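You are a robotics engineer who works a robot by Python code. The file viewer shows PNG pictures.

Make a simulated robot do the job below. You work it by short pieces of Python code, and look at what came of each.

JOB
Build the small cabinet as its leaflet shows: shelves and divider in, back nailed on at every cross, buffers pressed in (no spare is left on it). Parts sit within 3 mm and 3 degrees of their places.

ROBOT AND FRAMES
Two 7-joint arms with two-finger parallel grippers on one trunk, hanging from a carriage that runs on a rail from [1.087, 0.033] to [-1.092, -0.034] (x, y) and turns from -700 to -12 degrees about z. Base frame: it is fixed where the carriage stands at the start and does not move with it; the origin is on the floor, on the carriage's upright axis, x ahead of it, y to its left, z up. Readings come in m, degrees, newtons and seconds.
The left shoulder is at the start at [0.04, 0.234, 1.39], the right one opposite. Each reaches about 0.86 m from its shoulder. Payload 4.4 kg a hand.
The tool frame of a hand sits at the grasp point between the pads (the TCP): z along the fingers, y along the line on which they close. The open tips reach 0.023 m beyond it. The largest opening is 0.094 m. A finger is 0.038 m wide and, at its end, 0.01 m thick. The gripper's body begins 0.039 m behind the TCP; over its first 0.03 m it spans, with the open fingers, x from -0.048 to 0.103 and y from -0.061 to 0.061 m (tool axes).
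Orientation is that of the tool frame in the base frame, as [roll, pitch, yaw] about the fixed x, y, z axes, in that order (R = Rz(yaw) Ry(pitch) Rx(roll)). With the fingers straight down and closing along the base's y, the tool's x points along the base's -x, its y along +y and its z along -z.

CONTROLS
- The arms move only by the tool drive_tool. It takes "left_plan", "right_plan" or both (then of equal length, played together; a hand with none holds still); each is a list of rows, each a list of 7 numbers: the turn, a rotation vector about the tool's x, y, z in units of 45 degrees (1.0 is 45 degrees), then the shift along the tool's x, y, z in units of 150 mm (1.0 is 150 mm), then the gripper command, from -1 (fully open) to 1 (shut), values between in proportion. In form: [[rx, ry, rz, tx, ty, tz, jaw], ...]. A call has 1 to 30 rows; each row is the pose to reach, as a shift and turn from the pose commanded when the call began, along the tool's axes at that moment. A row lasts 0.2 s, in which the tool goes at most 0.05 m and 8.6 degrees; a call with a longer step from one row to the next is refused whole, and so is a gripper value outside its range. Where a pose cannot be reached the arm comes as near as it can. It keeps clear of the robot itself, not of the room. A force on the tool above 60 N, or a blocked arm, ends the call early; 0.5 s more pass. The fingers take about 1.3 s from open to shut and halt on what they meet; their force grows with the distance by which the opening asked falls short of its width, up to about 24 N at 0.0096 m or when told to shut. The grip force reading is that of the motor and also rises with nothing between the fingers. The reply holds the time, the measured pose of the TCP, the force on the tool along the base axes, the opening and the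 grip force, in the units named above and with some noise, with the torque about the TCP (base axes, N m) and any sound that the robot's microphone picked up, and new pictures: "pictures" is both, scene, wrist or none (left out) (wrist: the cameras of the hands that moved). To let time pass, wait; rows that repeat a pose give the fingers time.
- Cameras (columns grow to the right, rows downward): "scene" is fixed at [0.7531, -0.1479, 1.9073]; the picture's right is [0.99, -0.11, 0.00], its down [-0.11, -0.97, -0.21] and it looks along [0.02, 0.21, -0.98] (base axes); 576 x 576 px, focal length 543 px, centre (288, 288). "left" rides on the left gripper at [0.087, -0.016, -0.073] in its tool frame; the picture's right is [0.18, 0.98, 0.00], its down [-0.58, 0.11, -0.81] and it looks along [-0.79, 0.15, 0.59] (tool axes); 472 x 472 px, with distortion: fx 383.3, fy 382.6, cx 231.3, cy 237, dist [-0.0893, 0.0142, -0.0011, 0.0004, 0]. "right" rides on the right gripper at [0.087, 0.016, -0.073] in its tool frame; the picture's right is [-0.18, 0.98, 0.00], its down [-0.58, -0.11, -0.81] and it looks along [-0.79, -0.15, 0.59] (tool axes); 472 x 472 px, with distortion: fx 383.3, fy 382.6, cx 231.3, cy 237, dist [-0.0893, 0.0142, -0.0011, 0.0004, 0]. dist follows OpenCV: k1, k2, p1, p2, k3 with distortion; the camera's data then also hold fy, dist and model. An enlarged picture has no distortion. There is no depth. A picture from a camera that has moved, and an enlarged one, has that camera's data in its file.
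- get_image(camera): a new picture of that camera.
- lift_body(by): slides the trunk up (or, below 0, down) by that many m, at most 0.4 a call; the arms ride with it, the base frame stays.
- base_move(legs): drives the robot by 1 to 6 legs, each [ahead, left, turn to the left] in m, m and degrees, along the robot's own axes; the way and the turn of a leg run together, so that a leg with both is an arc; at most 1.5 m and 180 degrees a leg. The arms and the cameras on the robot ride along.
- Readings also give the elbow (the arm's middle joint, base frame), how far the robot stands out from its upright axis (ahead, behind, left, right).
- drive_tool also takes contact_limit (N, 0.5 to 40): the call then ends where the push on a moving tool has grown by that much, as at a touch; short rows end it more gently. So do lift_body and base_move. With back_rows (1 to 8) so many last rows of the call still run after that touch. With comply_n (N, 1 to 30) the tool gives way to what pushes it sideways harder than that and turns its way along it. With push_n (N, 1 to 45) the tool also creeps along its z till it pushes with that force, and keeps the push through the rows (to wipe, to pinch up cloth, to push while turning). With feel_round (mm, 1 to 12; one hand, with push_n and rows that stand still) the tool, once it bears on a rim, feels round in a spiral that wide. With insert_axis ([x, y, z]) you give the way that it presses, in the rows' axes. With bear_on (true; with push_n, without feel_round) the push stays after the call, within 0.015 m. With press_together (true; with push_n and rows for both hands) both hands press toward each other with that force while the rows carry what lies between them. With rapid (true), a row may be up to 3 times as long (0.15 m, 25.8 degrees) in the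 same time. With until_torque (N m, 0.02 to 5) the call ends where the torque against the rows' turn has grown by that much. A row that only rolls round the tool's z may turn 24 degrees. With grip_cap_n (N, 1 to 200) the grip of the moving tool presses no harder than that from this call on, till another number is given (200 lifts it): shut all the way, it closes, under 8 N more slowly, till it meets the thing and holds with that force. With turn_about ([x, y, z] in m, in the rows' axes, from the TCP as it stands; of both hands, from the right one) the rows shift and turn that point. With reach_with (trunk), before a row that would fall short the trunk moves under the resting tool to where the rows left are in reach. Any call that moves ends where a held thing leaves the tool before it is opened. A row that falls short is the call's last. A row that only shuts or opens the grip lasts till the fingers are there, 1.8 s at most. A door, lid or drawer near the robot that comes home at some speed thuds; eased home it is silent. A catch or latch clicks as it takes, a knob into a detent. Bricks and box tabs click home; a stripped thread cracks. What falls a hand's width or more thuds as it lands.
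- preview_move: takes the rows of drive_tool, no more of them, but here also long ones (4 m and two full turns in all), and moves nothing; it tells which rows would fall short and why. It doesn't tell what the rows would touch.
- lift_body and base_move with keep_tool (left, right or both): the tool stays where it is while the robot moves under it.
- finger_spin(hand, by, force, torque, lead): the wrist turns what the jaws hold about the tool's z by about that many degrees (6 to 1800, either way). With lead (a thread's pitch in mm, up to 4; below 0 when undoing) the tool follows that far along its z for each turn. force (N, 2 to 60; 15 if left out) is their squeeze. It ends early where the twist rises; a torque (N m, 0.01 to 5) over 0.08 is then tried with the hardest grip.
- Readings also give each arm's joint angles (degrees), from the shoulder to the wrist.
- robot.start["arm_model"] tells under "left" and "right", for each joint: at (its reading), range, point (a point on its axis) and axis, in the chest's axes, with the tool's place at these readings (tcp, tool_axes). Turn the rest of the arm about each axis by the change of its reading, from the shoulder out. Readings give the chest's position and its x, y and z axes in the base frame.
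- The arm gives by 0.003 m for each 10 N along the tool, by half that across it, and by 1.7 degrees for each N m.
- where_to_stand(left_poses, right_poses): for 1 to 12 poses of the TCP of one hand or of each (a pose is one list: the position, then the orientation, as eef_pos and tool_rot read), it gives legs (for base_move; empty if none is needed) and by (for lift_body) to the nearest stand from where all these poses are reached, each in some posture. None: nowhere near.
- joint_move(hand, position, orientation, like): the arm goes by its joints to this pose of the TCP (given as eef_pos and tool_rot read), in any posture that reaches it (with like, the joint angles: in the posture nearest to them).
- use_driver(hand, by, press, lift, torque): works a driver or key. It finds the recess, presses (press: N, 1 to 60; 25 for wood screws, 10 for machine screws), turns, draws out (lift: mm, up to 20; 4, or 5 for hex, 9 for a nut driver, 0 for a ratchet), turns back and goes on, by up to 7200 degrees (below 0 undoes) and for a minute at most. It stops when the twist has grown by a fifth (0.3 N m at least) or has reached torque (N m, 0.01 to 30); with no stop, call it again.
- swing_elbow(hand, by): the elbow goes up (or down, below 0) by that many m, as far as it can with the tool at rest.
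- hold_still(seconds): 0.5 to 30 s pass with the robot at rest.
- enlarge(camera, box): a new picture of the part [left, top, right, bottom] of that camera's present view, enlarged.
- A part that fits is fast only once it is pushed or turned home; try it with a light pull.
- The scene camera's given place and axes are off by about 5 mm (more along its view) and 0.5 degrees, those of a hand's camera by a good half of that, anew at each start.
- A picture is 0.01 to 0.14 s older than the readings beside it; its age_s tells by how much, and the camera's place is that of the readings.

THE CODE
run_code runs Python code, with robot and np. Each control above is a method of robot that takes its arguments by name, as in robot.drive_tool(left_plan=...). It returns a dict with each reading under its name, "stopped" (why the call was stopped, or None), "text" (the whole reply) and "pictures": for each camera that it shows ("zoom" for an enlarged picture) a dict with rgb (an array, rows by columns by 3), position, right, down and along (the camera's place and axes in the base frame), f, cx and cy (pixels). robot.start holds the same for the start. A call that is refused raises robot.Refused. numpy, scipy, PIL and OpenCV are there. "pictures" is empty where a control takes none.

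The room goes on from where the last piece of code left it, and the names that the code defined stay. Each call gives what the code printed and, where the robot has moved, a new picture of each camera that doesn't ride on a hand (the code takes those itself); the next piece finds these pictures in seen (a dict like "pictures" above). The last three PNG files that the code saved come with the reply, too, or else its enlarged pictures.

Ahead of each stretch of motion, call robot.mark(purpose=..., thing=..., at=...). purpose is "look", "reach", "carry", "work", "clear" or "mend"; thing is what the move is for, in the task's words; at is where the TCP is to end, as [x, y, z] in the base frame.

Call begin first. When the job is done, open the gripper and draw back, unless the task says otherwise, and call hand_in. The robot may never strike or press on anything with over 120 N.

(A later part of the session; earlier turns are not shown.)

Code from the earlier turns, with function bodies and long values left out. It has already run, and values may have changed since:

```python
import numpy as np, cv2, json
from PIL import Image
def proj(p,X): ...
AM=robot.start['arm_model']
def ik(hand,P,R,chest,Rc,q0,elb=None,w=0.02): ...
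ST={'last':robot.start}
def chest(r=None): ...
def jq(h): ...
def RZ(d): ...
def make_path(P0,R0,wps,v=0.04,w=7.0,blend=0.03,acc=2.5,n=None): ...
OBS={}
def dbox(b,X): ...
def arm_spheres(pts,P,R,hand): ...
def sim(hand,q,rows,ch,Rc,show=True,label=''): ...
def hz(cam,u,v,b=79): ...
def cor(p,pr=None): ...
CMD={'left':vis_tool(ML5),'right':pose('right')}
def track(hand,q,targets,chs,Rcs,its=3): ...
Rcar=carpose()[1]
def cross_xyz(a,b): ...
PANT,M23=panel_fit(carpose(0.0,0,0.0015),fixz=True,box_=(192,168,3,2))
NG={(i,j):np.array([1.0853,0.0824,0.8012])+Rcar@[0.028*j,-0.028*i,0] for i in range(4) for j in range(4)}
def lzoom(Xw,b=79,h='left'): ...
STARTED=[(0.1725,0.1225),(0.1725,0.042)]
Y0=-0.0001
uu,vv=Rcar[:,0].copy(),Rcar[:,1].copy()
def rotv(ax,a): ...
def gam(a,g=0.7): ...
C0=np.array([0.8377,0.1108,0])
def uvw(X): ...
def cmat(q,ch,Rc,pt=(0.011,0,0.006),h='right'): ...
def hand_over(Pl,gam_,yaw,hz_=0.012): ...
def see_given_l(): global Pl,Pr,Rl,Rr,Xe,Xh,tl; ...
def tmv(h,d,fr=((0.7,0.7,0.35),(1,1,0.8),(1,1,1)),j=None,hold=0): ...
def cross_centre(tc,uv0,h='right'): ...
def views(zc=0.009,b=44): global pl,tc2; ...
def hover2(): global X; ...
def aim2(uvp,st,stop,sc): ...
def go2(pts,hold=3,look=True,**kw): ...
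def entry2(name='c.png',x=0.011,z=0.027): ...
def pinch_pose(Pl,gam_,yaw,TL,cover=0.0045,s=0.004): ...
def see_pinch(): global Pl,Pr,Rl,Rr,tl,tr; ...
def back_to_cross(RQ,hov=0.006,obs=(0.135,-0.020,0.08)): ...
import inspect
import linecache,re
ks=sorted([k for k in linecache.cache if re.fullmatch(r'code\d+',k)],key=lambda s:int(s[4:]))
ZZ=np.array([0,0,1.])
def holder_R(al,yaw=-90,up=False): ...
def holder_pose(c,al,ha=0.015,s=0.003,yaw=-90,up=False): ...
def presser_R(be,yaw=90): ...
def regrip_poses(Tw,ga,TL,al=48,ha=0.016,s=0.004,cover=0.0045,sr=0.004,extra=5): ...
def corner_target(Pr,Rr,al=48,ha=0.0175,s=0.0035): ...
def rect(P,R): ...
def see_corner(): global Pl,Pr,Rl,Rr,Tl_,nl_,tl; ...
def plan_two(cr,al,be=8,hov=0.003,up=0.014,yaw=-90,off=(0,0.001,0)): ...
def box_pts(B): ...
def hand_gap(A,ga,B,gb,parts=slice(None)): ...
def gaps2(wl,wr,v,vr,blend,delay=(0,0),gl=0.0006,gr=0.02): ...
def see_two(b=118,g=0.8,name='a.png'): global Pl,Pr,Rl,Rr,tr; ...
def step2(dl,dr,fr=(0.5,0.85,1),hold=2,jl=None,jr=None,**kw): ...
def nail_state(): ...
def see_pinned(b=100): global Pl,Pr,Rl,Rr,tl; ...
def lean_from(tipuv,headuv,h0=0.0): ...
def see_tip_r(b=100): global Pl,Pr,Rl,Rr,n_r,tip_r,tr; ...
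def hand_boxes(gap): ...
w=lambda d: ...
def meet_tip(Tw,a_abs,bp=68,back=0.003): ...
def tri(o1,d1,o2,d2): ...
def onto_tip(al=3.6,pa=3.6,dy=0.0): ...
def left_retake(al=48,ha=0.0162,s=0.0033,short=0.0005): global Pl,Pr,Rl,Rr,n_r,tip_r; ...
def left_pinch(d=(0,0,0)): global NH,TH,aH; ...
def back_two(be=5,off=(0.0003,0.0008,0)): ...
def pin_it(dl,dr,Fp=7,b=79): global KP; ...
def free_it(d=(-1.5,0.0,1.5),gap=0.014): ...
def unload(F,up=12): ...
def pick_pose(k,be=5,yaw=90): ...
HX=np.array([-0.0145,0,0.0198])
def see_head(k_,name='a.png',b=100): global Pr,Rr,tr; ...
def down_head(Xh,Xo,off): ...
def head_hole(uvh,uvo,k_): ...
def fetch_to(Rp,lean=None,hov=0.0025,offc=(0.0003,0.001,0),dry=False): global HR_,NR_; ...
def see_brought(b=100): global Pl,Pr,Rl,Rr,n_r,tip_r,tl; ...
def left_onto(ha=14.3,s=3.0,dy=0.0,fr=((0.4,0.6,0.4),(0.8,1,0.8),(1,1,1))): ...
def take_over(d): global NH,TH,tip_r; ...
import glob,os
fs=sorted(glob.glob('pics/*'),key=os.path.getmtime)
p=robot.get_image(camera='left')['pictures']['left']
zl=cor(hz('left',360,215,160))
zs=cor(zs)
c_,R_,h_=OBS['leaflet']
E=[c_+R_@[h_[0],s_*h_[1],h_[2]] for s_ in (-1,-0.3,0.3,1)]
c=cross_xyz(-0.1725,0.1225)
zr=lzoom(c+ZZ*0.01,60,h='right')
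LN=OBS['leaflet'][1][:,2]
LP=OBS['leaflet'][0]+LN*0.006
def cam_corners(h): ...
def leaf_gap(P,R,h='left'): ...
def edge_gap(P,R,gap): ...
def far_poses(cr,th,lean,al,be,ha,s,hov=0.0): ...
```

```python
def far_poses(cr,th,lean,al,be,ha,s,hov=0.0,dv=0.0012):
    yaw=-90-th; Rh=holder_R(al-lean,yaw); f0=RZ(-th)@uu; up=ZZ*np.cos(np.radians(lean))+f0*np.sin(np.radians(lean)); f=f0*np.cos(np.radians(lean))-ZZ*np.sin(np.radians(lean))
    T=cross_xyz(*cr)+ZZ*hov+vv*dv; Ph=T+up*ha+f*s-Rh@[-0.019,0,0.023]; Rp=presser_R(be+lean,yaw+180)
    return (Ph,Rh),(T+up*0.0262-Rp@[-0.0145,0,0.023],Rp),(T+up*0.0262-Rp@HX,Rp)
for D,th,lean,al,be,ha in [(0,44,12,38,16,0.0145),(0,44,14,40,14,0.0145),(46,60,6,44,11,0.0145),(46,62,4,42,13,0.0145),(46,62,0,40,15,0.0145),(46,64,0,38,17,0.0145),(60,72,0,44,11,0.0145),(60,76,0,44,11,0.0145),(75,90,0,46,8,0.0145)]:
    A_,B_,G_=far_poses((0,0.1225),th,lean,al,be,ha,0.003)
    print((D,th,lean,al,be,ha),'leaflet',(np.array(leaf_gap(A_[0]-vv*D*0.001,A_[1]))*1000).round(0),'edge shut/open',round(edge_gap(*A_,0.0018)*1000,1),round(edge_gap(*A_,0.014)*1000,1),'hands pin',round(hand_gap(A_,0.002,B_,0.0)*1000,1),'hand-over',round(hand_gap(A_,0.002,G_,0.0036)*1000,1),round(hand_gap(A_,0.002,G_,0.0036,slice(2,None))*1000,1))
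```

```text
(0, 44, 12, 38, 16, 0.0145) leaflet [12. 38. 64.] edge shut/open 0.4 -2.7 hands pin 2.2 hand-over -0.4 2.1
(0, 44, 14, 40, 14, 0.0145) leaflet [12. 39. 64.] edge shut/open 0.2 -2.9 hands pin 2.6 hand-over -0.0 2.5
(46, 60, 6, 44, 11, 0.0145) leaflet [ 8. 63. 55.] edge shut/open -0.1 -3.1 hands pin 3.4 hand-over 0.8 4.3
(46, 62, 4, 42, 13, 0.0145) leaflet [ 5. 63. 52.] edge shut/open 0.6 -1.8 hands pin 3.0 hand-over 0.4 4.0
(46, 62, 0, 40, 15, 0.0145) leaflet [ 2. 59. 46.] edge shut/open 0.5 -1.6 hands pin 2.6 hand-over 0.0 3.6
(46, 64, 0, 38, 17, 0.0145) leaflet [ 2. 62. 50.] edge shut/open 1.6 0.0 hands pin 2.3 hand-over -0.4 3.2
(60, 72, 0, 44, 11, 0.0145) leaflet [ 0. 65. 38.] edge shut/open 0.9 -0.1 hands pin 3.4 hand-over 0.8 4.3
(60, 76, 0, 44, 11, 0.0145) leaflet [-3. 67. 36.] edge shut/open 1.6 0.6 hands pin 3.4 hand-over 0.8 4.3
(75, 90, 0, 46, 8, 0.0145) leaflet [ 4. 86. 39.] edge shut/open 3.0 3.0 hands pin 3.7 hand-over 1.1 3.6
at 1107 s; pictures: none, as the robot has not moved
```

```python
ch,Rc=chest(); import copy
OBS0=copy.deepcopy(OBS)
for D,th in [(85,90),(80,78),(0,44)]:
    for k_ in ('carcass','nails'): OBS[k_]=(OBS0[k_][0]-vv*D*0.001,)+tuple(OBS0[k_][1:])
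    for u_ in (0.09,0,-0.09):
        A_,B_,G_=far_poses((u_,0.1225),th,0 if D else 13,46 if D else 39,8 if D else 15,0.0145,0.003); sh=-vv*D*0.001
        A_=(A_[0]+sh,A_[1]); B_=(B_[0]+sh,B_[1]); P,R=CMD['left']
        print(D,th,u_,'leaflet',(np.array(leaf_gap(*A_))*1000).round(0),'edge',round(edge_gap(A_[0]-sh,A_[1],0.0018)*1000,1),round(edge_gap(A_[0]-sh,A_[1],0.014)*1000,1))
        rows=make_path(P,R,[(P+[-0.01,0,0.09],R),(A_[0]+[0,0,0.09],A_[1]),A_]); sim('left',jq('left'),rows,ch,Rc,label='  L')
        P,R=CMD['right']; rows=make_path(P,R,[(P+[0.02,0,0.04],R),(B_[0]+[0,0,0.04],B_[1]),B_]); q=sim('right',jq('right'),rows,ch,Rc,label='  R'); C=Rcar.T@cmat(q,ch,Rc,pt=(-0.015,0,0.023))@Rcar; print('    C',C[:,2].round(2),np.diag(C).round(2))
OBS.update(OBS0)
```

```text
85 90 0.09 leaflet [13. 94. 48.] edge 3.0 3.0
  L 20 rows q [  45.    7. -106.   61.  114.  -44.  -99.] elb [0.69  0.404 1.218] err 0.0444 4.0 margin 8.0 j 3 {'wall': (-0.071, 'elbow'), 'leaflet': (0.018, 'cam')}
  R 18 rows q [ 37.  35. -98. 106.  29. -64.  38.] elb [ 1.096 -0.134  1.227] err 0.0 0.0 margin 22.0 j 3 {}
    C [0.03 0.22 0.41] [0.98 0.91 0.41]
85 90 0 leaflet [13. 94. 48.] edge 3.0 3.0
  L 20 rows q [  46.   17. -114.   79.  108.  -34.  -92.] elb [0.638 0.451 1.225] err 0.0407 3.9 margin 4.0 j 3 {'wall': (-0.089, 'elbow'), 'leaflet': (0.018, 'cam')}
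  R 18 rows q [  30.   28. -100.  108.   20.  -72.   46.] elb [ 1.052 -0.117  1.189] err 0.0 0.0 margin 22.0 j 3 {}
    C [-0.01  0.2   0.4 ] [0.98 0.9  0.4 ]
85 90 -0.09 leaflet [13. 94. 48.] edge 3.0 3.0
  L 20 rows q [  50.   22. -129.   92.  109.  -19.  -90.] elb [0.619 0.483 1.248] err 0.008 1.4 margin 0.0 j 3 {'wall': (-0.094, 'elbow'), 'leaflet': (0.018, 'cam')}
  R 18 rows q [  24.   19. -102.  107.   13.  -79.   52.] elb [ 0.995 -0.098  1.155] err 0.0 0.0 margin 22.0 j 3 {}
    C [-0.05  0.19  0.4 ] [0.97 0.9  0.4 ]
80 78 0.09 leaflet [12. 81. 46.] edge 1.2 0.4
  L 19 rows q [  43.   11. -105.   68.  109.  -34.  -88.] elb [0.663 0.42  1.213] err 0.045 3.1 margin 11.0 j 3 {'wall': (-0.067, 'elbow'), 'leaflet': (0.019, 'cam'), 'nails': (0.044, 'body')}
  R 16 rows q [  41.   34. -102.  105.   32.  -61.   27.] elb [ 1.106 -0.12   1.238] err 0.0 0.0 margin 22.0 j 3 {}
    C [0.01 0.22 0.41] [0.97 0.91 0.41]
80 78 0 leaflet [12. 81. 46.] edge 1.2 0.3
  L 19 rows q [  61.    8. -144.   84.   20.   10.   23.] elb [0.717 0.455 1.286] err 0.0 0.0 margin 2.0 j 3 {'wall': (-0.081, 'elbow'), 'leaflet': (0.019, 'cam'), 'nails': (0.044, 'body')}
  R 16 rows q [  34.   27. -103.  108.   24.  -69.   36.] elb [ 1.064 -0.103  1.199] err 0.0 0.0 margin 22.0 j 3 {}
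    C [-0.03  0.2   0.4 ] [0.98 0.9  0.4 ]
80 78 -0.09 leaflet [12. 81. 46.] edge 1.2 0.3
  L 19 rows q [  56.   19. -142.   95.   32.    2.    0.] elb [0.646 0.488 1.267] err 0.0 0.0 margin 5.0 j 3 {'wall': (-0.095, 'elbow'), 'leaflet': (0.019, 'cam'), 'nails': (0.044, 'body')}
  R 16 rows q [  28.   19. -105.  107.   17.  -76.   42.] elb [ 1.009 -0.082  1.164] err 0.0 0.0 margin 22.0 j 3 {}
    C [-0.07  0.19  0.41] [0.97 0.9  0.41]
0 44 0.09 leaflet [12. 39. 64.] edge 0.3 -2.8
  L 15 rows q [ 36.  21. -91.  85.  45. -43. -14.] elb [0.596 0.439 1.199] err 0.0 0.0 margin 20.0 j 4 {'wall': (-0.037, 'elbow'), 'leaflet': (0.024, 'cam'), 'carcass': (0.046, 'body'), 'nails': (0.022, 'body')}
  R 12 rows q [  51.   29. -110.   89.   63.  -30.  -25.] elb [ 1.123 -0.064  1.266] err 0.0 0.0 margin 22.0 j 3 {'carcass': (0.038, 'cam'), 'nails': (0.014, 'cam')}
    C [-0.03  0.3   0.51] [0.84 0.88 0.51]
0 44 0 leaflet [12. 39. 64.] edge 0.3 -2.8
  L 15 rows q [ 31.  31. -93.  98.  35. -43.  -7.] elb [0.521 0.458 1.201] err 0.0 0.0 margin 19.0 j 4 {'wall': (-0.051, 'elbow'), 'leaflet': (0.024, 'cam'), 'carcass': (0.046, 'body'), 'nails': (0.022, 'body')}
  R 12 rows q [  44.   25. -107.   95.   43.  -37.   -8.] elb [ 1.089 -0.059  1.228] err 0.0 0.0 margin 22.0 j 3 {'carcass': (0.038, 'cam'), 'nails': (0.013, 'cam')}
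    C [-0.11  0.28  0.52] [0.88 0.82 0.52]
0 44 -0.09 leaflet [12. 39. 64.] edge 0.3 -2.8
  L 15 rows q [ 25.  41. -94. 107.  26. -40.  -3.] elb [0.448 0.467 1.215] err 0.0 0.0 margin 17.0 j 4 {'wall': (-0.057, 'elbow'), 'leaflet': (0.024, 'cam'), 'carcass': (0.046, 'body'), 'nails': (0.022, 'body')}
  R 12 rows q [  37.   18. -106.   97.   30.  -44.    3.] elb [ 1.042 -0.046  1.192] err 0.0 0.0 margin 22.0 j 3 {'carcass': (0.038, 'cam'), 'nails': (0.013, 'cam')}
    C [-0.16  0.25  0.53] [0.91 0.8  0.53]
at 1107 s; pictures: none, as the robot has not moved
```

```python
def postures(h,P,R,ch,Rc,elbs,q0s):
    out=[]
    for e in elbs:
        for q0 in q0s:
            q,ep,ea,pts=ik(h,P,R,ch,Rc,np.array(q0,float),elb=np.array(e),w=0.05)
            if ep<0.001 and ea<0.3 and not any(np.abs(q-o[0]).max()<6 for o in out):
                X,rr,nm=arm_spheres(pts,P,R,h); cl={k_:(dbox(OBS[k_],X)-rr)[[i for i,n_ in enumerate(nm) if n_ not in('cam','body','box')]].min() for k_ in ('wall','leaflet','brick')}
                lo,hi=np.array(AM[h]['range']).T; out.append((q,pts[3],min(cl.values()),np.minimum(q-lo,hi-q).min()))
    return out
for D,th in [(85,90),(82,80)]:
  for u_ in (0.09,-0.09):
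    A_,B_,G_=far_poses((u_,0.1225),th,0,46,8,0.0145,0.003); P=A_[0]-vv*D*0.001; print(D,th,u_)
    for o in postures('left',P,A_[1],ch,Rc,[(0.55,0.38,1.2),(0.55,0.3,1.15),(0.6,0.2,1.15),(0.65,0.1,1.2)],[(30,10,-60,90,60,-50,-50),(30,10,-60,90,-100,50,100)]): print('  ',o[0].round(0),o[1].round(3),round(o[2],3),round(o[3]))
```

```text
85 90 0.09
   [ 28.   7. -74.  61.  83. -63. -96.] [0.637 0.355 1.164] 0.046 30
   [ 29.   7. -74.  61. -97.  63.  84.] [0.637 0.355 1.164] 0.046 30
   [  18.    1.  -50.   61.   63.  -76. -100.] [0.619 0.296 1.139] 0.05 24
   [  18.    1.  -51.   61. -117.   76.   80.] [0.619 0.296 1.139] 0.05 24
   [   8.  -12.  -22.   61.   36.  -89. -112.] [0.629 0.21  1.134] 0.05 11
   [   8.  -12.  -22.   61. -144.   89.   68.] [0.629 0.21  1.134] 0.05 11
   [   6.  -23.   -1.   61.   15.  -95. -124.] [0.658 0.156 1.151] 0.05 0
   [   6.  -23.   -2.   61. -164.   95.   57.] [0.657 0.158 1.15 ] 0.05 0
85 90 -0.09
   [ 26.  31. -92.  92.  82. -45. -86.] [0.507 0.439 1.186] -0.009 52
   [ 26.  31. -92.  92. -98.  45.  94.] [0.507 0.439 1.186] -0.009 52
   [  1.  24. -55.  92.  64. -70. -95.] [0.442 0.331 1.138] 0.05 45
   [   1.   24.  -55.   92. -116.   70.   85.] [0.442 0.331 1.138] 0.05 45
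   [ -18.  -11.   -5.   92.   24. -103. -127.] [0.497 0.106 1.132] 0.05 12
   [ -18.  -11.   -5.   92. -156.  103.   53.] [0.498 0.106 1.132] 0.05 8
   [ -18.  -23.    9.   92.    9. -107. -141.] [0.55  0.062 1.151] 0.05 0
   [ -18.  -17.    2.   92. -164.  105.   46.] [0.524 0.08  1.141] 0.05 0
82 80 0.09
   [ 27.  10. -75.  67.  82. -54. -87.] [0.613 0.367 1.161] 0.036 33
   [ 27.  11. -75.  67. -98.  54.  93.] [0.613 0.367 1.161] 0.036 34
   [ 15.   4. -51.  67.  63. -69. -92.] [0.592 0.3   1.133] 0.049 27
   [  15.    4.  -51.   67. -117.   69.   88.] [0.592 0.3   1.133] 0.049 27
   [   4.  -10.  -21.   67.   37.  -85. -105.] [0.605 0.2   1.127] 0.049 13
   [   4.  -10.  -21.   67. -143.   85.   75.] [0.605 0.2   1.127] 0.049 13
   [   2.  -23.    0.   67.   18.  -92. -118.] [0.64  0.14  1.147] 0.049 0
   [   2.  -23.   -0.   67. -162.   92.   62.] [0.64  0.14  1.147] 0.049 0
82 80 -0.09
   [ 28.  33. -97.  94.  81. -34. -77.] [0.499 0.452 1.196] -0.022 50
   [ 28.  33. -97.  94. -99.  34. 103.] [0.499 0.452 1.196] -0.022 50
   [  0.  27. -56.  94.  65. -61. -88.] [0.421 0.339 1.145] 0.049 50
   [   0.   27.  -56.   94. -115.   61.   92.] [0.421 0.339 1.145] 0.049 49
   [ -21.  -15.    1.   94.   24. -100. -126.] [0.498 0.081 1.14 ] 0.049 8
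   [ -21.  -15.    1.   94. -156.  100.   54.] [0.498 0.081 1.14 ] 0.049 8
   [ -20.  -23.   11.   94.   14. -103. -135.] [0.538 0.053 1.154] 0.049 0
   [ -20.  -21.    9.   94. -164.  102.   47.] [0.531 0.058 1.151] 0.049 0
at 1107 s; pictures: none, as the robot has not moved
```

```python
import inspect, linecache
r=robot.get_image(camera='scene')
from PIL import Image
Image.fromarray(r['pictures']['scene']['rgb']).resize((1152,1152)).save('/tmp/s.png')
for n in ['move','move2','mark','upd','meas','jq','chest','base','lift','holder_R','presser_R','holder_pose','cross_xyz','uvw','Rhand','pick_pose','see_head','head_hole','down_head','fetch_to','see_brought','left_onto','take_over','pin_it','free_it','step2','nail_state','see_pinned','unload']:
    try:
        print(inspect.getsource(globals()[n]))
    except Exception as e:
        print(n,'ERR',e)
```

```text
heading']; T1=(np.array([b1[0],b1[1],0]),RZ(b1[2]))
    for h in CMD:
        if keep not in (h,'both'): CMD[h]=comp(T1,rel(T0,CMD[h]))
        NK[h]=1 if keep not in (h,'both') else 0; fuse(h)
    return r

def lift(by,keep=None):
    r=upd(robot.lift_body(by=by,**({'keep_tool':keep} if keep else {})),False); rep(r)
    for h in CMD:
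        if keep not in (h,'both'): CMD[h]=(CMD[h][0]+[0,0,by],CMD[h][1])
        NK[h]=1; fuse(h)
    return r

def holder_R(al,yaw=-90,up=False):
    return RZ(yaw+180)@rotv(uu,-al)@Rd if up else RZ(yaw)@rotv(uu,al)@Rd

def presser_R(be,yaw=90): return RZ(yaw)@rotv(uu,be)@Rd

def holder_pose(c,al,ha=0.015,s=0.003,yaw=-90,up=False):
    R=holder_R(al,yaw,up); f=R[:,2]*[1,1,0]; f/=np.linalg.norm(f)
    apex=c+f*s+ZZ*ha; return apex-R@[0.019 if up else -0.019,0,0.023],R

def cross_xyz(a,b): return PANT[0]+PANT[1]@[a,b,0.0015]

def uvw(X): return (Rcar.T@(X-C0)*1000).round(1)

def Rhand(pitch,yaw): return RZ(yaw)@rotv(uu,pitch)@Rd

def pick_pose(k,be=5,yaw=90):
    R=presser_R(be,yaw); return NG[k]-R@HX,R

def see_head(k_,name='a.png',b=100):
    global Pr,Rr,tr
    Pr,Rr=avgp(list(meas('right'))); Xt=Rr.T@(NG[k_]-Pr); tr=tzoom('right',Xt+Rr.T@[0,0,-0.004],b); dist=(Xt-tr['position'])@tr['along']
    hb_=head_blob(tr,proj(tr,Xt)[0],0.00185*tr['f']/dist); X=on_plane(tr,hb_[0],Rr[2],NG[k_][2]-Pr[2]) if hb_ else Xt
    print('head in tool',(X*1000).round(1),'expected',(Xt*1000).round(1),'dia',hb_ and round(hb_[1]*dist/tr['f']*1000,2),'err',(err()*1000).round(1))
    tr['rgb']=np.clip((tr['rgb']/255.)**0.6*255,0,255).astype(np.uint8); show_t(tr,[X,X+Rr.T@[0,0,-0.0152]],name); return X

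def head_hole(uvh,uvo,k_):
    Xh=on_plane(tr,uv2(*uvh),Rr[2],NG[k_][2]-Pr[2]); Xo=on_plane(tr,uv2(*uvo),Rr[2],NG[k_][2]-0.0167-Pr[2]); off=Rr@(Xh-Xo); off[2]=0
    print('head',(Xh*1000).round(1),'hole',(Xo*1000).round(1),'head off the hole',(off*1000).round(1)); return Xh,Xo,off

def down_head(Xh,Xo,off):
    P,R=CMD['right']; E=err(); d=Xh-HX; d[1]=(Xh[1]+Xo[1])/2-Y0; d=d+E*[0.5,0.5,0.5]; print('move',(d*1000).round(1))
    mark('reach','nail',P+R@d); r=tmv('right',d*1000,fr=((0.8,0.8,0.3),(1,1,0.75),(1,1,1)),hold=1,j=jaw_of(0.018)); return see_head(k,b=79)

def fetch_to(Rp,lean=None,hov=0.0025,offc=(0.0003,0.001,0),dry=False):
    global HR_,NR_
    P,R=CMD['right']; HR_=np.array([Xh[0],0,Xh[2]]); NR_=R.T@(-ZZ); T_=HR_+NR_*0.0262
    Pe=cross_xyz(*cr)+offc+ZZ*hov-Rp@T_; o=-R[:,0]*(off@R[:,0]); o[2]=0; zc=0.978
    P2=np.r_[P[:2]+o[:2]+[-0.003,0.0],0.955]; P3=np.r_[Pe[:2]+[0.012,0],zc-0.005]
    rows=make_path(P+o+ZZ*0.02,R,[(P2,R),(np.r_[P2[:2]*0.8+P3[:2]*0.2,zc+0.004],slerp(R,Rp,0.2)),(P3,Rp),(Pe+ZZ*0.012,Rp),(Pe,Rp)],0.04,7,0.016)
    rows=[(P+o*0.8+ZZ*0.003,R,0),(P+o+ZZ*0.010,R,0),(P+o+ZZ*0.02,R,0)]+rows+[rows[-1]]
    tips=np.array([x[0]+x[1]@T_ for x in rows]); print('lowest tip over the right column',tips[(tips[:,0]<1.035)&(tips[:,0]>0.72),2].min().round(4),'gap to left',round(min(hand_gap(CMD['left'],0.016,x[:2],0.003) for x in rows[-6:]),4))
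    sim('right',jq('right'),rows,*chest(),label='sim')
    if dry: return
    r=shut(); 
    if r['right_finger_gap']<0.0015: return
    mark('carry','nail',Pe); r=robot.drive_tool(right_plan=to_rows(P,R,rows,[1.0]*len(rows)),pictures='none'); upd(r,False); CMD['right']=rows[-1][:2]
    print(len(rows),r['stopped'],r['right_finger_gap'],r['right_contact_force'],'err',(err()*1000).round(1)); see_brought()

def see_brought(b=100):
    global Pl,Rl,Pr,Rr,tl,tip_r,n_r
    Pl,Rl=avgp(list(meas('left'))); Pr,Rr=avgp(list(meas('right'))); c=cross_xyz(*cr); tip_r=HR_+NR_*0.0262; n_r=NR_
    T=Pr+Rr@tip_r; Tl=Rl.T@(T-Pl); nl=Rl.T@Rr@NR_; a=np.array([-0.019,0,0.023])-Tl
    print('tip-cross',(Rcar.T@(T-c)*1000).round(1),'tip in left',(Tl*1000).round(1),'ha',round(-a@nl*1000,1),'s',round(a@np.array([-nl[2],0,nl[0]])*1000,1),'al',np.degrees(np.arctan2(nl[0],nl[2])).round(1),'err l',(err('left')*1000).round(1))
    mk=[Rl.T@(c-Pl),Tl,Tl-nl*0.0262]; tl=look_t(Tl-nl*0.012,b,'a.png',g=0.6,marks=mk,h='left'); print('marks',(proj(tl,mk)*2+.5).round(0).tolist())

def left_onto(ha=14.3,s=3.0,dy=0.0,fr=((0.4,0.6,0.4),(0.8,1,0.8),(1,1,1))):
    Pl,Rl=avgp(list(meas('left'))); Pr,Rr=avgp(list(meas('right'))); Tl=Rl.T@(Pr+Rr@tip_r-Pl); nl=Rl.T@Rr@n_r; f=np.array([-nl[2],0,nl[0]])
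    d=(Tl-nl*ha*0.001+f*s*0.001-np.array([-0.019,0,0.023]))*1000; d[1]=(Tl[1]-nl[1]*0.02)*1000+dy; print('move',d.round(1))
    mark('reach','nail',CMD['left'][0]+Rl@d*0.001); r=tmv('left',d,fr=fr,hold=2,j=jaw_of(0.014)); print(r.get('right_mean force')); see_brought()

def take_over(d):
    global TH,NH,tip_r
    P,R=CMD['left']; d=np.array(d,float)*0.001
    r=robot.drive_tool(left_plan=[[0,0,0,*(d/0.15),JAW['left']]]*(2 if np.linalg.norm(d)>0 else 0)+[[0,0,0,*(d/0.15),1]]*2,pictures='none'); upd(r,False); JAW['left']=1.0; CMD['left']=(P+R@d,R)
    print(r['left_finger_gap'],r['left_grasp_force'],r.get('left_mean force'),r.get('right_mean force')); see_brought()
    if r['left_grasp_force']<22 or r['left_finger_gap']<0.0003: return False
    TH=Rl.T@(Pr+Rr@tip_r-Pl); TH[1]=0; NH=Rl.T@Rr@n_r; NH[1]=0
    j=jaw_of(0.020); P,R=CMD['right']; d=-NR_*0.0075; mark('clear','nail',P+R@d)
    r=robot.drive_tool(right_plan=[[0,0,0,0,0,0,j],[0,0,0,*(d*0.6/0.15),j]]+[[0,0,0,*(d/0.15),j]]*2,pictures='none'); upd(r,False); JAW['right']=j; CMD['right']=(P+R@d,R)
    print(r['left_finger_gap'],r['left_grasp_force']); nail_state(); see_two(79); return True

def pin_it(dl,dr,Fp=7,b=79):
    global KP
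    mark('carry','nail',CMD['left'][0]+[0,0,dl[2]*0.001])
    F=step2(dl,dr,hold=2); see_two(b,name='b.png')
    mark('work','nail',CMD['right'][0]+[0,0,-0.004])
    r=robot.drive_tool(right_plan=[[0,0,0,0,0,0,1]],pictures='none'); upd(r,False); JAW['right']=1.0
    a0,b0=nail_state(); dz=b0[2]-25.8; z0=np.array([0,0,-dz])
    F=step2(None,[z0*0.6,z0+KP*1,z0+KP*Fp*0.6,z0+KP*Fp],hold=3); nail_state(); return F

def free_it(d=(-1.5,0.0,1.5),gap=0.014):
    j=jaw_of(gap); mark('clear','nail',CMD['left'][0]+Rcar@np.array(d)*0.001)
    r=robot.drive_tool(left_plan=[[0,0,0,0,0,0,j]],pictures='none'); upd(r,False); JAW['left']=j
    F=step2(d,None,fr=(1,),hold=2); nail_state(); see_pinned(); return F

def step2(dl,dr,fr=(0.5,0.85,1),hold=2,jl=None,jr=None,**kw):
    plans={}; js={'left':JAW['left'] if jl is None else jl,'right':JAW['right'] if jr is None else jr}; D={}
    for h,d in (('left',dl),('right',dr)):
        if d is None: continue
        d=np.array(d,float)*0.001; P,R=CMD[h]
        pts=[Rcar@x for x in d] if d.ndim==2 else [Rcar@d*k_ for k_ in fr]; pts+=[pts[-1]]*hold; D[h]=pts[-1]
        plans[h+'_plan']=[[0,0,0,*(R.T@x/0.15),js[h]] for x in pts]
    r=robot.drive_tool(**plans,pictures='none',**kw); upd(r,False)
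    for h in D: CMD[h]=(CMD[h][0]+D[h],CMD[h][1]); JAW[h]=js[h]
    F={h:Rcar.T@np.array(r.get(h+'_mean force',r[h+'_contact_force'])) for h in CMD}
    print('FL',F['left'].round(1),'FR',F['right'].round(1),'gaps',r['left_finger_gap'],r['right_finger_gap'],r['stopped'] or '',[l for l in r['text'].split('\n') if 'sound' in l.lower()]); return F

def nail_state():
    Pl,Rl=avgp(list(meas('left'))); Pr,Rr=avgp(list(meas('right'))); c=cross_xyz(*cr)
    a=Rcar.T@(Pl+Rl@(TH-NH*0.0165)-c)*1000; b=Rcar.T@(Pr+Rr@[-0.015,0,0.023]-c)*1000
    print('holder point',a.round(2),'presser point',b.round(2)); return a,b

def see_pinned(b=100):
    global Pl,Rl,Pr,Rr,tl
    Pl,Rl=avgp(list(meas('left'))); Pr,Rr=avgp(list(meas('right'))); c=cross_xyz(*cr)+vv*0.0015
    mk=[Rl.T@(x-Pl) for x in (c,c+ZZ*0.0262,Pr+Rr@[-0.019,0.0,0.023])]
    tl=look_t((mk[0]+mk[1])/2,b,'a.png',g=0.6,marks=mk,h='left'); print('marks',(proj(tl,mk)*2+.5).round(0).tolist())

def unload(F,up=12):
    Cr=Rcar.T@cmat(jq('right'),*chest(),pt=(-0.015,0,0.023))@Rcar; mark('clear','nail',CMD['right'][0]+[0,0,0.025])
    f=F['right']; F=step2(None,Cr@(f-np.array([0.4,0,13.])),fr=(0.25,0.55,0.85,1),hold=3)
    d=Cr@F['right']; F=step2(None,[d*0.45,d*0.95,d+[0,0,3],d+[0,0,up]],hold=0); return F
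at 1107 s; pictures: s.png
```

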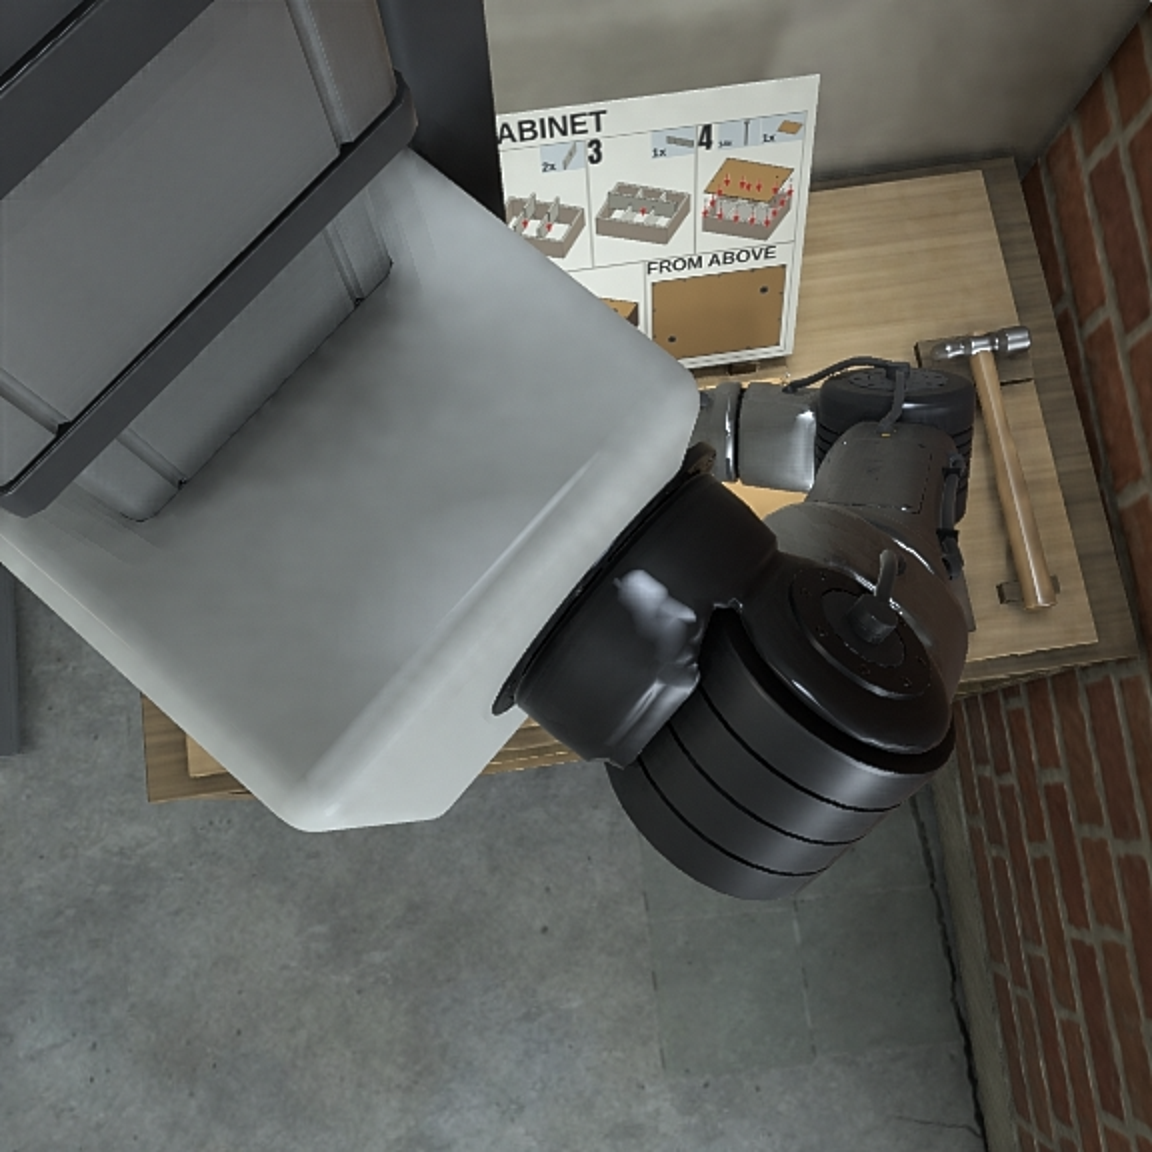

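```python
print(STARTED); print(NG); print(PANT); print(HX,Y0); print(CMD); print(jq('left'),jq('right'),chest())
for k_,v_ in (OBS.items() if isinstance(OBS,dict) else enumerate(OBS)): print(k_,v_)
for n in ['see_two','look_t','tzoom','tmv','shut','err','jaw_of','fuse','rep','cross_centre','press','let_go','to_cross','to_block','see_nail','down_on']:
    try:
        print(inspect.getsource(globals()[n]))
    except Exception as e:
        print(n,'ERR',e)
```

```text
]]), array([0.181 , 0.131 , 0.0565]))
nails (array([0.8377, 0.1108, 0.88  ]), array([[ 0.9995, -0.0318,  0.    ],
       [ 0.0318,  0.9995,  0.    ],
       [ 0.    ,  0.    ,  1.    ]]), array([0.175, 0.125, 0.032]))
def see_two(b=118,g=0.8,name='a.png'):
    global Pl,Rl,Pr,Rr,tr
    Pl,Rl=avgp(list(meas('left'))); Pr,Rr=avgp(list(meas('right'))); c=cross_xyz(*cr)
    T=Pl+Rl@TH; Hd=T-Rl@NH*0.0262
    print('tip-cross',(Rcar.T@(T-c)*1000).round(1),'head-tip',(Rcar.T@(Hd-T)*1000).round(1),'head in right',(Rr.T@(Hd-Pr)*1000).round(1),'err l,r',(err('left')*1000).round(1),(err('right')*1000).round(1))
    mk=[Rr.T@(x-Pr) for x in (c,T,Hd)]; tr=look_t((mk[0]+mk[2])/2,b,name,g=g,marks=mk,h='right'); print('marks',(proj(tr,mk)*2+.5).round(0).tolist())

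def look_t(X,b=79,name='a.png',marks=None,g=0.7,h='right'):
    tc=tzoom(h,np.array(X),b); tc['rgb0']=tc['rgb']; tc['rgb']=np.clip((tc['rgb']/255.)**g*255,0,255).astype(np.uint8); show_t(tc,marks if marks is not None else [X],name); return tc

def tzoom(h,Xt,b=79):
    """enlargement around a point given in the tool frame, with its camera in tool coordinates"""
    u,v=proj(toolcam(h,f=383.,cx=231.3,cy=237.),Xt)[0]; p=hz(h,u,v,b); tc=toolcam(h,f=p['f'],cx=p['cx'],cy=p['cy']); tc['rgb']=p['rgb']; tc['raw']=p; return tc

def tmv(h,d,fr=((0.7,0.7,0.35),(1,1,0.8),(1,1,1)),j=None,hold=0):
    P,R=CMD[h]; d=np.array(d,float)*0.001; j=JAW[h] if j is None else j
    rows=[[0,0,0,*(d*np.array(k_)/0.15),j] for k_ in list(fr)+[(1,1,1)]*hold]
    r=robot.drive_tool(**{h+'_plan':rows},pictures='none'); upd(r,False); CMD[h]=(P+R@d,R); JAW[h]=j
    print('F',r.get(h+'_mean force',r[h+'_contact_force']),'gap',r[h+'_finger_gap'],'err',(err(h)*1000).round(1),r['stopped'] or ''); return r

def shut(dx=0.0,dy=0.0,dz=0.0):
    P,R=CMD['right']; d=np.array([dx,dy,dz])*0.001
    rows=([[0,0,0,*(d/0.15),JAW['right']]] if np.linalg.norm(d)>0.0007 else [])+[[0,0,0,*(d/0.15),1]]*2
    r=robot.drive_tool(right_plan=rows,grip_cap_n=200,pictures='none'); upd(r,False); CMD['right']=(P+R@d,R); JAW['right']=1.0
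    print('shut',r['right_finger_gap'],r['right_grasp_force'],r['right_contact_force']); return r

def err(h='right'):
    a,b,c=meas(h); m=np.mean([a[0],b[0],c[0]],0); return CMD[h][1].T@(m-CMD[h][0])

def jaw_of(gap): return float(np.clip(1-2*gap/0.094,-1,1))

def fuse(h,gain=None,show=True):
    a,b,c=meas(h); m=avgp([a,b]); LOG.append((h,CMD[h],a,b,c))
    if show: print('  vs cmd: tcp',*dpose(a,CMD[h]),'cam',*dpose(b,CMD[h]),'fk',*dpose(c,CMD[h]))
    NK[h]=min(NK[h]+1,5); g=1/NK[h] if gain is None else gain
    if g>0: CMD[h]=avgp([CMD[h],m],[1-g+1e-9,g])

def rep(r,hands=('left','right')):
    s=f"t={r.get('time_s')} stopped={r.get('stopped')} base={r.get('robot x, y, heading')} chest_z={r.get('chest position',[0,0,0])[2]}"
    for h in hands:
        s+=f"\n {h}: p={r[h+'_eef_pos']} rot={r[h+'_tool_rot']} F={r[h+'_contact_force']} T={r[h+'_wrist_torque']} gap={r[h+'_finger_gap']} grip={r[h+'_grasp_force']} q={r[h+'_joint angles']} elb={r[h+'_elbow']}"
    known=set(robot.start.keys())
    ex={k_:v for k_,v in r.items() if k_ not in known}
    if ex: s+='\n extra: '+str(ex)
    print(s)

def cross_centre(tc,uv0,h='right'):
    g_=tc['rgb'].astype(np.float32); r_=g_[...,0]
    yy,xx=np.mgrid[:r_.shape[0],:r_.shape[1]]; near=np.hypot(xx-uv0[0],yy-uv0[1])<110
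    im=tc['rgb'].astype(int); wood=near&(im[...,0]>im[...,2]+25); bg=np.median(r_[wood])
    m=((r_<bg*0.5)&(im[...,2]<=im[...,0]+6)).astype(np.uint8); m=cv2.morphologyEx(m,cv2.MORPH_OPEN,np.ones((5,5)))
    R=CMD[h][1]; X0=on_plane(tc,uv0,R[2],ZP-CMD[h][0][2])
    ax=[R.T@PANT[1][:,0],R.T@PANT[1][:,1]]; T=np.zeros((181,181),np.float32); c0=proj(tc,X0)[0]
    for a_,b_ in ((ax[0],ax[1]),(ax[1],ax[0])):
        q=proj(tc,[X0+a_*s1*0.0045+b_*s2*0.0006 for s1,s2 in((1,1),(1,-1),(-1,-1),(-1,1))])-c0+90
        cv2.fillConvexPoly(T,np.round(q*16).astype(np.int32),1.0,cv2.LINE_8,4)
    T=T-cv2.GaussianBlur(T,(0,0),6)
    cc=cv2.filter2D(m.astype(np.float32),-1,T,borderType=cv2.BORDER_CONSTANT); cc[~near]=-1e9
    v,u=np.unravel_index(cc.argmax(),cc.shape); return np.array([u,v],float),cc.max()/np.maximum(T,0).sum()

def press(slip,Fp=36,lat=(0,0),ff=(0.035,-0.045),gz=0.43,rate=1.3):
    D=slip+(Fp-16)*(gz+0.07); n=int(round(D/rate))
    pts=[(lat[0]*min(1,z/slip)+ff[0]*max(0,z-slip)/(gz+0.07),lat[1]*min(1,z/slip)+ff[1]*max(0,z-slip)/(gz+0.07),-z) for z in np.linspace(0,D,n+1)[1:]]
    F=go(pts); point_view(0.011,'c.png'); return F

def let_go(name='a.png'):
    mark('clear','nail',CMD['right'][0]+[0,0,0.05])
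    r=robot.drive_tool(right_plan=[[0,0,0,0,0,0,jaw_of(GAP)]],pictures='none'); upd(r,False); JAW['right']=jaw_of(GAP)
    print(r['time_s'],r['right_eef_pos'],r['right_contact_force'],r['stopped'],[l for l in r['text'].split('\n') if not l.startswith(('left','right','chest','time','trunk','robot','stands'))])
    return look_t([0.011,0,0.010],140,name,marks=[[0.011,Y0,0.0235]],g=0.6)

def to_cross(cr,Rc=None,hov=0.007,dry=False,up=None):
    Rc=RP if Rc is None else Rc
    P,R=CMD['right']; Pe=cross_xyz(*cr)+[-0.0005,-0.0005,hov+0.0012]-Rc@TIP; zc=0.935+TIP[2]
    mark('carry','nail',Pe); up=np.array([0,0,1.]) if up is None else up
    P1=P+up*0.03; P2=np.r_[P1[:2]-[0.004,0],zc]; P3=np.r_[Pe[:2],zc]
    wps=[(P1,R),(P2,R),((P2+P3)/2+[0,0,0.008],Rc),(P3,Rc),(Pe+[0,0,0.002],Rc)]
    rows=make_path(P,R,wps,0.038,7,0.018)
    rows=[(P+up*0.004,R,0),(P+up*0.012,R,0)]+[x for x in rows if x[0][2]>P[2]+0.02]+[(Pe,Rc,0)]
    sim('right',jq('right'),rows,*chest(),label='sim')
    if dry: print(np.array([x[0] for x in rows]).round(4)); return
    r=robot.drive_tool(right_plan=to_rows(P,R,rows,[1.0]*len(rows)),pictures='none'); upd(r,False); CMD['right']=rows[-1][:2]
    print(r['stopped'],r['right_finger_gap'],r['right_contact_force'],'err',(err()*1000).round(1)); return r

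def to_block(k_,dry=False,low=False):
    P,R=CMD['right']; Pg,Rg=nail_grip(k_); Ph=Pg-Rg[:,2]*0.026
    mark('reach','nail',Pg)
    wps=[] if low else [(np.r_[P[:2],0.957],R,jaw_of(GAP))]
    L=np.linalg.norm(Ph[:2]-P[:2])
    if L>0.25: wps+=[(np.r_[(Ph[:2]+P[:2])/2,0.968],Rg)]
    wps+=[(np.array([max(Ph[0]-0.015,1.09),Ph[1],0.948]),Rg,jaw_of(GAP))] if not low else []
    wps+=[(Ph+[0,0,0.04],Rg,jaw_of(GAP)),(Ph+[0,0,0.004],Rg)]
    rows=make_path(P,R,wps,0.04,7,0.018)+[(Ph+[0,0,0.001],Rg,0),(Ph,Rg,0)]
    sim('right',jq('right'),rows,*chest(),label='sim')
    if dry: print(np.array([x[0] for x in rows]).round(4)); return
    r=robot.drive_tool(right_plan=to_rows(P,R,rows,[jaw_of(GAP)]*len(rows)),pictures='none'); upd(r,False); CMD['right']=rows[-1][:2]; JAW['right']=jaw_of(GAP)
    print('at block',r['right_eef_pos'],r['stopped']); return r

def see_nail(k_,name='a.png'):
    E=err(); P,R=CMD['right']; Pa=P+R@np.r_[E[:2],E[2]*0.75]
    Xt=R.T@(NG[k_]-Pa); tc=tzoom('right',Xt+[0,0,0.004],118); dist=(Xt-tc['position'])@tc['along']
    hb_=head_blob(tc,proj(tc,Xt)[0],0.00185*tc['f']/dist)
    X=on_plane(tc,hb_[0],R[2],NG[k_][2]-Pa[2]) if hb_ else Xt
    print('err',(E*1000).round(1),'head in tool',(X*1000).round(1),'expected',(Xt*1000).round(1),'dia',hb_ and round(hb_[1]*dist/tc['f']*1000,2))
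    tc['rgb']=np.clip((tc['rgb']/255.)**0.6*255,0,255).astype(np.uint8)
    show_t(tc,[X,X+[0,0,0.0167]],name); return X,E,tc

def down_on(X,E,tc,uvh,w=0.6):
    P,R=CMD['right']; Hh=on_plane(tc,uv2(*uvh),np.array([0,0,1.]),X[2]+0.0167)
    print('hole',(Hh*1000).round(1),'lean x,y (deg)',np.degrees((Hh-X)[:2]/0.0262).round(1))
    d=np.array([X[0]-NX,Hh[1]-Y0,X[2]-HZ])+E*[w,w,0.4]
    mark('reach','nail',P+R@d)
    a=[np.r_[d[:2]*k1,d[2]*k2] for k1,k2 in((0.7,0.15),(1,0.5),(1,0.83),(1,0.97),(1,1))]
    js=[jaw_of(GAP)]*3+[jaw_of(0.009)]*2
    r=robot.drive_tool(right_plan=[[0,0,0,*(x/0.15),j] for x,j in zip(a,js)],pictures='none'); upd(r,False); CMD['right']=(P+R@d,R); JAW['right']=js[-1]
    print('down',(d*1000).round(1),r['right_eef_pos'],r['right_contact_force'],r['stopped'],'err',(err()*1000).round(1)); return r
at 1107 s; pictures: none, as the robot has not moved
```

```python
for th in (60,70,80,90):
  for al,be in ((46,8),(44,9)):
    (Ph,Rh),(Pp,Rp),(Pf,_)=far_poses((0.0,0.1225),th,0,al,be,0.0145,0.003)
    print('th',th,'al',al,'edge shut/open',round(edge_gap(Ph,Rh,0.002)*1000,1),round(edge_gap(Ph,Rh,0.014)*1000,1),'hand gap',round(hand_gap((Ph,Rh),0.001,(Pp,Rp),0.0)*1000,1),round(hand_gap((Ph,Rh),0.014,(Pf,Rp),0.003)*1000,1),
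      {p_:(np.array(leaf_gap(Ph-vv*p_*0.001,Rh))*1000).round(0).tolist() for p_ in (60,70,85)})
ims=[robot.get_image(camera=h)['pictures'][h]['rgb'] for h in ('left','right')]
Image.fromarray(np.hstack(ims)).resize((1416,708)).save('/tmp/a.png')
import os,glob
print(sorted(glob.glob('/tmp/*.png'))[:50], os.getcwd(), glob.glob('*.png')[:80])
```

```text
th 60 al 46 edge shut/open -2.8 -6.4 hand gap 3.7 1.1 {60: [10.0, 60.0, 43.0], 70: [19.0, 69.0, 52.0], 85: [32.0, 82.0, 65.0]}
th 60 al 44 edge shut/open -1.5 -4.9 hand gap 3.3 0.7 {60: [12.0, 64.0, 49.0], 70: [21.0, 72.0, 57.0], 85: [34.0, 85.0, 70.0]}
th 70 al 46 edge shut/open 0.1 -2.0 hand gap 3.7 1.1 {60: [-0.0, 61.0, 34.0], 70: [8.0, 69.0, 43.0], 85: [21.0, 82.0, 56.0]}
th 70 al 44 edge shut/open 0.6 -0.8 hand gap 3.3 0.7 {60: [2.0, 64.0, 40.0], 70: [10.0, 73.0, 48.0], 85: [23.0, 86.0, 61.0]}
th 80 al 46 edge shut/open 1.6 0.9 hand gap 3.7 1.1 {60: [-7.0, 65.0, 28.0], 70: [2.0, 74.0, 37.0], 85: [15.0, 87.0, 50.0]}
th 80 al 44 edge shut/open 2.2 1.5 hand gap 3.3 0.7 {60: [-5.0, 69.0, 34.0], 70: [4.0, 77.0, 43.0], 85: [17.0, 90.0, 56.0]}
th 90 al 46 edge shut/open 3.0 3.0 hand gap 3.7 1.1 {60: [-9.0, 73.0, 26.0], 70: [-0.0, 81.0, 35.0], 85: [13.0, 94.0, 48.0]}
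th 90 al 44 edge shut/open 3.6 3.6 hand gap 3.3 0.7 {60: [-7.0, 76.0, 32.0], 70: [2.0, 85.0, 41.0], 85: [15.0, 98.0, 54.0]}
['/tmp/a.png', '/tmp/s.png'] /workdir/runs/start0 ['leaf.png', 'a.png', 'c.png', 's.png', 'z.png', 'b.png']
at 1107 s; pictures: a.png
```

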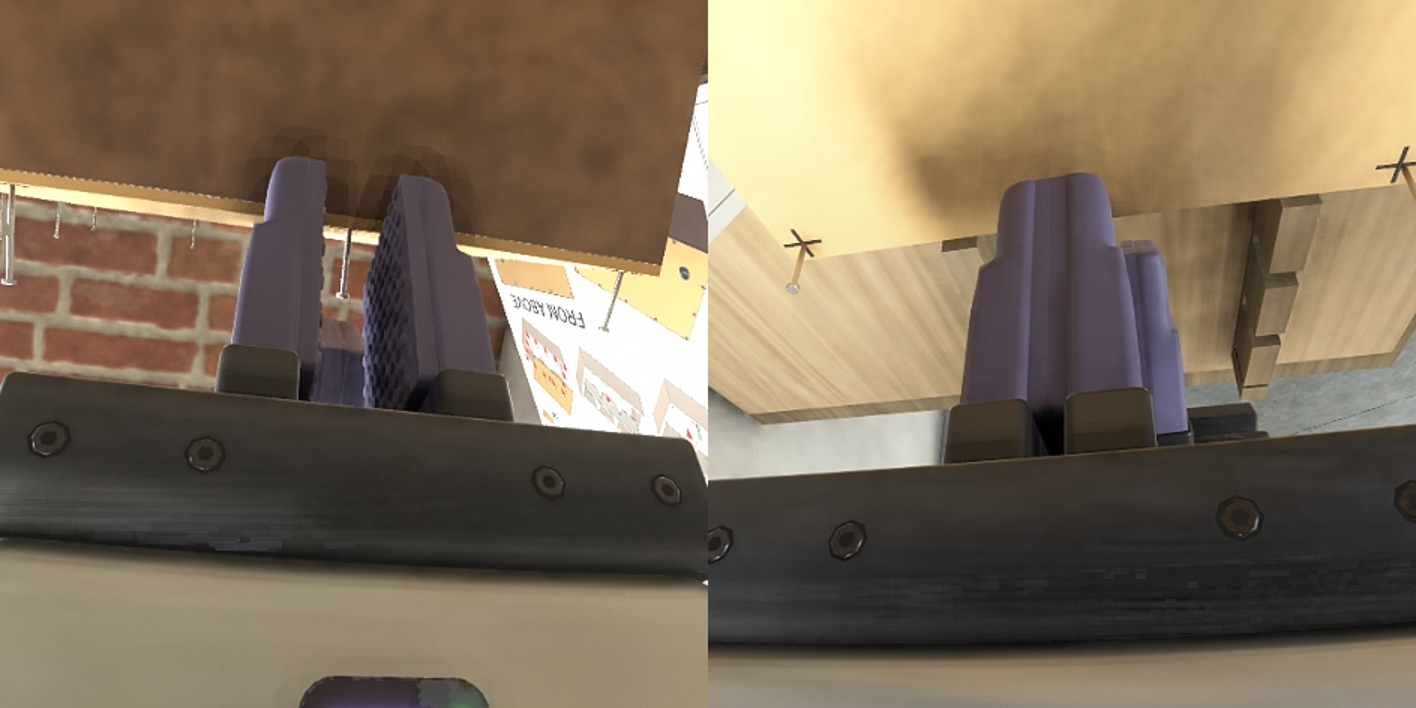

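```python
PANT0=(PANT[0].copy(),PANT[1].copy()); C00=C0.copy(); OBSA={k_:tuple(np.array(x).copy() for x in v_) for k_,v_ in OBS.items()}
SH=-uu*0.046-vv*0.085
def set_cab(d,yaw=0.0):
    global PANT
    Rz=RZ(yaw); PANT=(PANT0[0]+d,Rz@PANT0[1])
    for k_ in ('carcass','nails'): OBS[k_]=(OBSA[k_][0]+d,Rz@OBSA[k_][1],OBSA[k_][2])
c_,Rc_=chest(); b0=np.array(ST['last']['robot x, y, heading']); print(c_,Rc_.round(3),b0,ST['last'].get('trunk height'),[k_ for k_ in ST['last'] if 'trunk' in k_ or 'stands' in k_])
def chest_at(x,hd,z):
    B=np.array([x,b0[1]+(x-b0[0])*0.0307,0]); o=RZ(hd-b0[2])@(c_-[b0[0],b0[1],0]); o[2]=z
    return B+o,RZ(hd-b0[2])@Rc_
Rhl=rotv(uu,-15)@holder_R(0,-90); print(Rhl.round(2))
Phl=cross_xyz(0,0.1305+0.004)-ZZ*0.016-Rhl@[0,-0.010*np.sign((Rhl.T@vv)[1]),0.023]
print(uvw(Phl))
set_cab(SH)
def trial(x,hd,z,th=85,verbose=False):
    ch,Rc=chest_at(x,hd,z); q=jq('left')
    # the arm as it would be at the end of the slide from the present stand, then ridden to the new stand
    P0,R0=CMD['left']; rows=make_path(P0,R0,[(P0-uu*0.03+ZZ*0.05,R0),(Phl+ZZ*0.08,Rhl),(Phl,Rhl),(Phl+SH,Rhl),(Phl+SH+ZZ*0.08,Rhl)],0.04,7,0.02)
    n=len(rows); q=track('left',q,[r_[:2] for r_ in rows],[c_]*n,[Rc_]*n)[-1][0]
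    cs=[chest_at(b0[0]+(x-b0[0])*t,b0[2]+(hd-b0[2])*t,c_[2]+(z-c_[2])*t) for t in np.linspace(0,1,12)]
    q=track('left',q,[rows[-1][:2]]*12,[a for a,b in cs],[b for a,b in cs])[-1][0]
    wp=[far_poses((u_,0.1225),th,0,46,8,0.0145,0.003)[0] for u_ in (0.09,0,-0.09)]
    rows=make_path(*rows[-1][:2],[(wp[0][0]+ZZ*0.03,wp[0][1])]+wp,0.04,7,0.02); n=len(rows)
    o=track('left',q,[r_[:2] for r_ in rows],[ch]*n,[Rc]*n); lo,hi=np.array(AM['left']['range']).T; Q=np.array([a[0] for a in o]); mg=np.minimum(Q-lo,hi-Q).min(0)
    cl=9
    for a,r_ in zip(o,rows):
        X,rr,nm=arm_spheres(a[1],r_[0],r_[1],'left'); m=[i for i,n_ in enumerate(nm) if n_ not in('cam','body','box')]
        cl=min(cl,min((dbox(OBS[k_],X)-rr)[m].min() for k_ in ('wall','leaflet')))
    return round(cl,3),round(mg.min()),mg.argmin()+1,round(max(a[2] for a in o),4),Q[-1].round(0),Q[:,1].min().round(0)
for hd in (42.7,20,0,-20,-40,-60):
    for x in (0.35,0.5,0.64):
        print(hd,x,trial(x,hd,1.49))
set_cab(np.zeros(3))
```

```text
[0.6389 0.0191 1.4901] [[ 0.734 -0.68   0.   ]
 [ 0.68   0.734  0.   ]
 [ 0.     0.     1.   ]] [ 0.6417  0.0219 42.7   ] None ['trunk travel left (down, up)', 'stands out']
[[-1.   -0.03  0.01]
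 [-0.03  0.97 -0.26]
 [ 0.   -0.26 -0.97]]
[ -0.6 149.6 888.7]
42.7 0.35 (np.float64(0.051), 0, np.int64(2), np.float64(0.0957), array([  54.,   -7., -131.,   45.,  157.,  -39., -117.]), np.float64(-23.0))
42.7 0.5 (np.float64(0.047), 15, np.int64(2), np.float64(0.0), array([ 21.,  20., -75.,  81.,  78., -56., -86.]), np.float64(-8.0))
42.7 0.64 (np.float64(-0.009), 33, np.int64(6), np.float64(0.0), array([ 20.,  37., -90.,  97.,  77., -41., -83.]), np.float64(17.0))
20 0.35 (np.float64(0.043), 8, np.int64(4), np.float64(0.0487), array([ 20.,  19., -56.,  70.,  79., -55., -86.]), np.float64(-9.0))
20 0.5 (np.float64(-0.039), 37, np.int64(6), np.float64(0.0), array([ 15.,  37., -74.,  93.,  78., -36., -75.]), np.float64(20.0))
20 0.64 (np.float64(-0.085), 26, np.int64(4), np.float64(0.0), array([ 17.,  47., -98., 103.,  60., -15., -56.]), np.float64(35.0))
0 0.35 (np.float64(-0.023), 42, np.int64(6), np.float64(0.0), array([ 10.,  37., -53.,  84.,  85., -39., -78.]), np.float64(21.0))
0 0.5 (np.float64(-0.083), 32, np.int64(4), np.float64(0.0), array([ 10.,  49., -80., 100.,  68., -13., -54.]), np.float64(40.0))
0 0.64 (np.float64(-0.096), 20, np.int64(4), np.float64(0.0), array([ -9.,  51., -77., 105.,  15.,  -8., -15.]), np.float64(45.0))
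-20 0.35 (np.float64(-0.053), 42, np.int64(4), np.float64(0.0), array([ -7.,  51., -48.,  93.,  98., -18., -80.]), np.float64(43.0))
-20 0.5 (np.float64(-0.077), 24, np.int64(4), np.float64(0.0), array([-20.,  52., -55., 103.,  25.,  -4., -15.]), np.float64(52.0))
-20 0.64 (np.float64(-0.089), 16, np.int64(4), np.float64(0.0), array([-41.,  42., -47., 103., -41.,  -3.,  33.]), np.float64(42.0))
-40 0.35 (np.float64(-0.025), 33, np.int64(4), np.float64(0.0), array([-30.,  58., -39.,  97.,  34.,   9.,  -8.]), np.float64(58.0))
-40 0.5 (np.float64(-0.045), 14, np.int64(1), np.float64(0.0), array([-52.,  35., -21., 102., -52.,   5.,  51.]), np.float64(35.0))
-40 0.64 (np.float64(-0.049), 17, np.int64(4), np.float64(0.0), array([ -48.,   37.,  -49.,   98., -105.,  -22.,  102.]), np.float64(37.0))
-60 0.35 (np.float64(0.019), 1, np.int64(1), np.float64(0.0), array([-57.,  14.,  16.,  94., -69.,  31.,  69.]), np.float64(14.0))
-60 0.5 (np.float64(0.005), 0, np.int64(1), np.float64(0.0), array([ -60.,   32.,  -26.,   97., -127.,  -22.,  135.]), np.float64(32.0))
-60 0.64 (np.float64(0.009), 6, np.int64(1), np.float64(0.0), array([ -51.,   28.,  -53.,   91., -107.,  -41.,  112.]), np.float64(28.0))
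at 1107 s; pictures: none, as the robot has not moved
```

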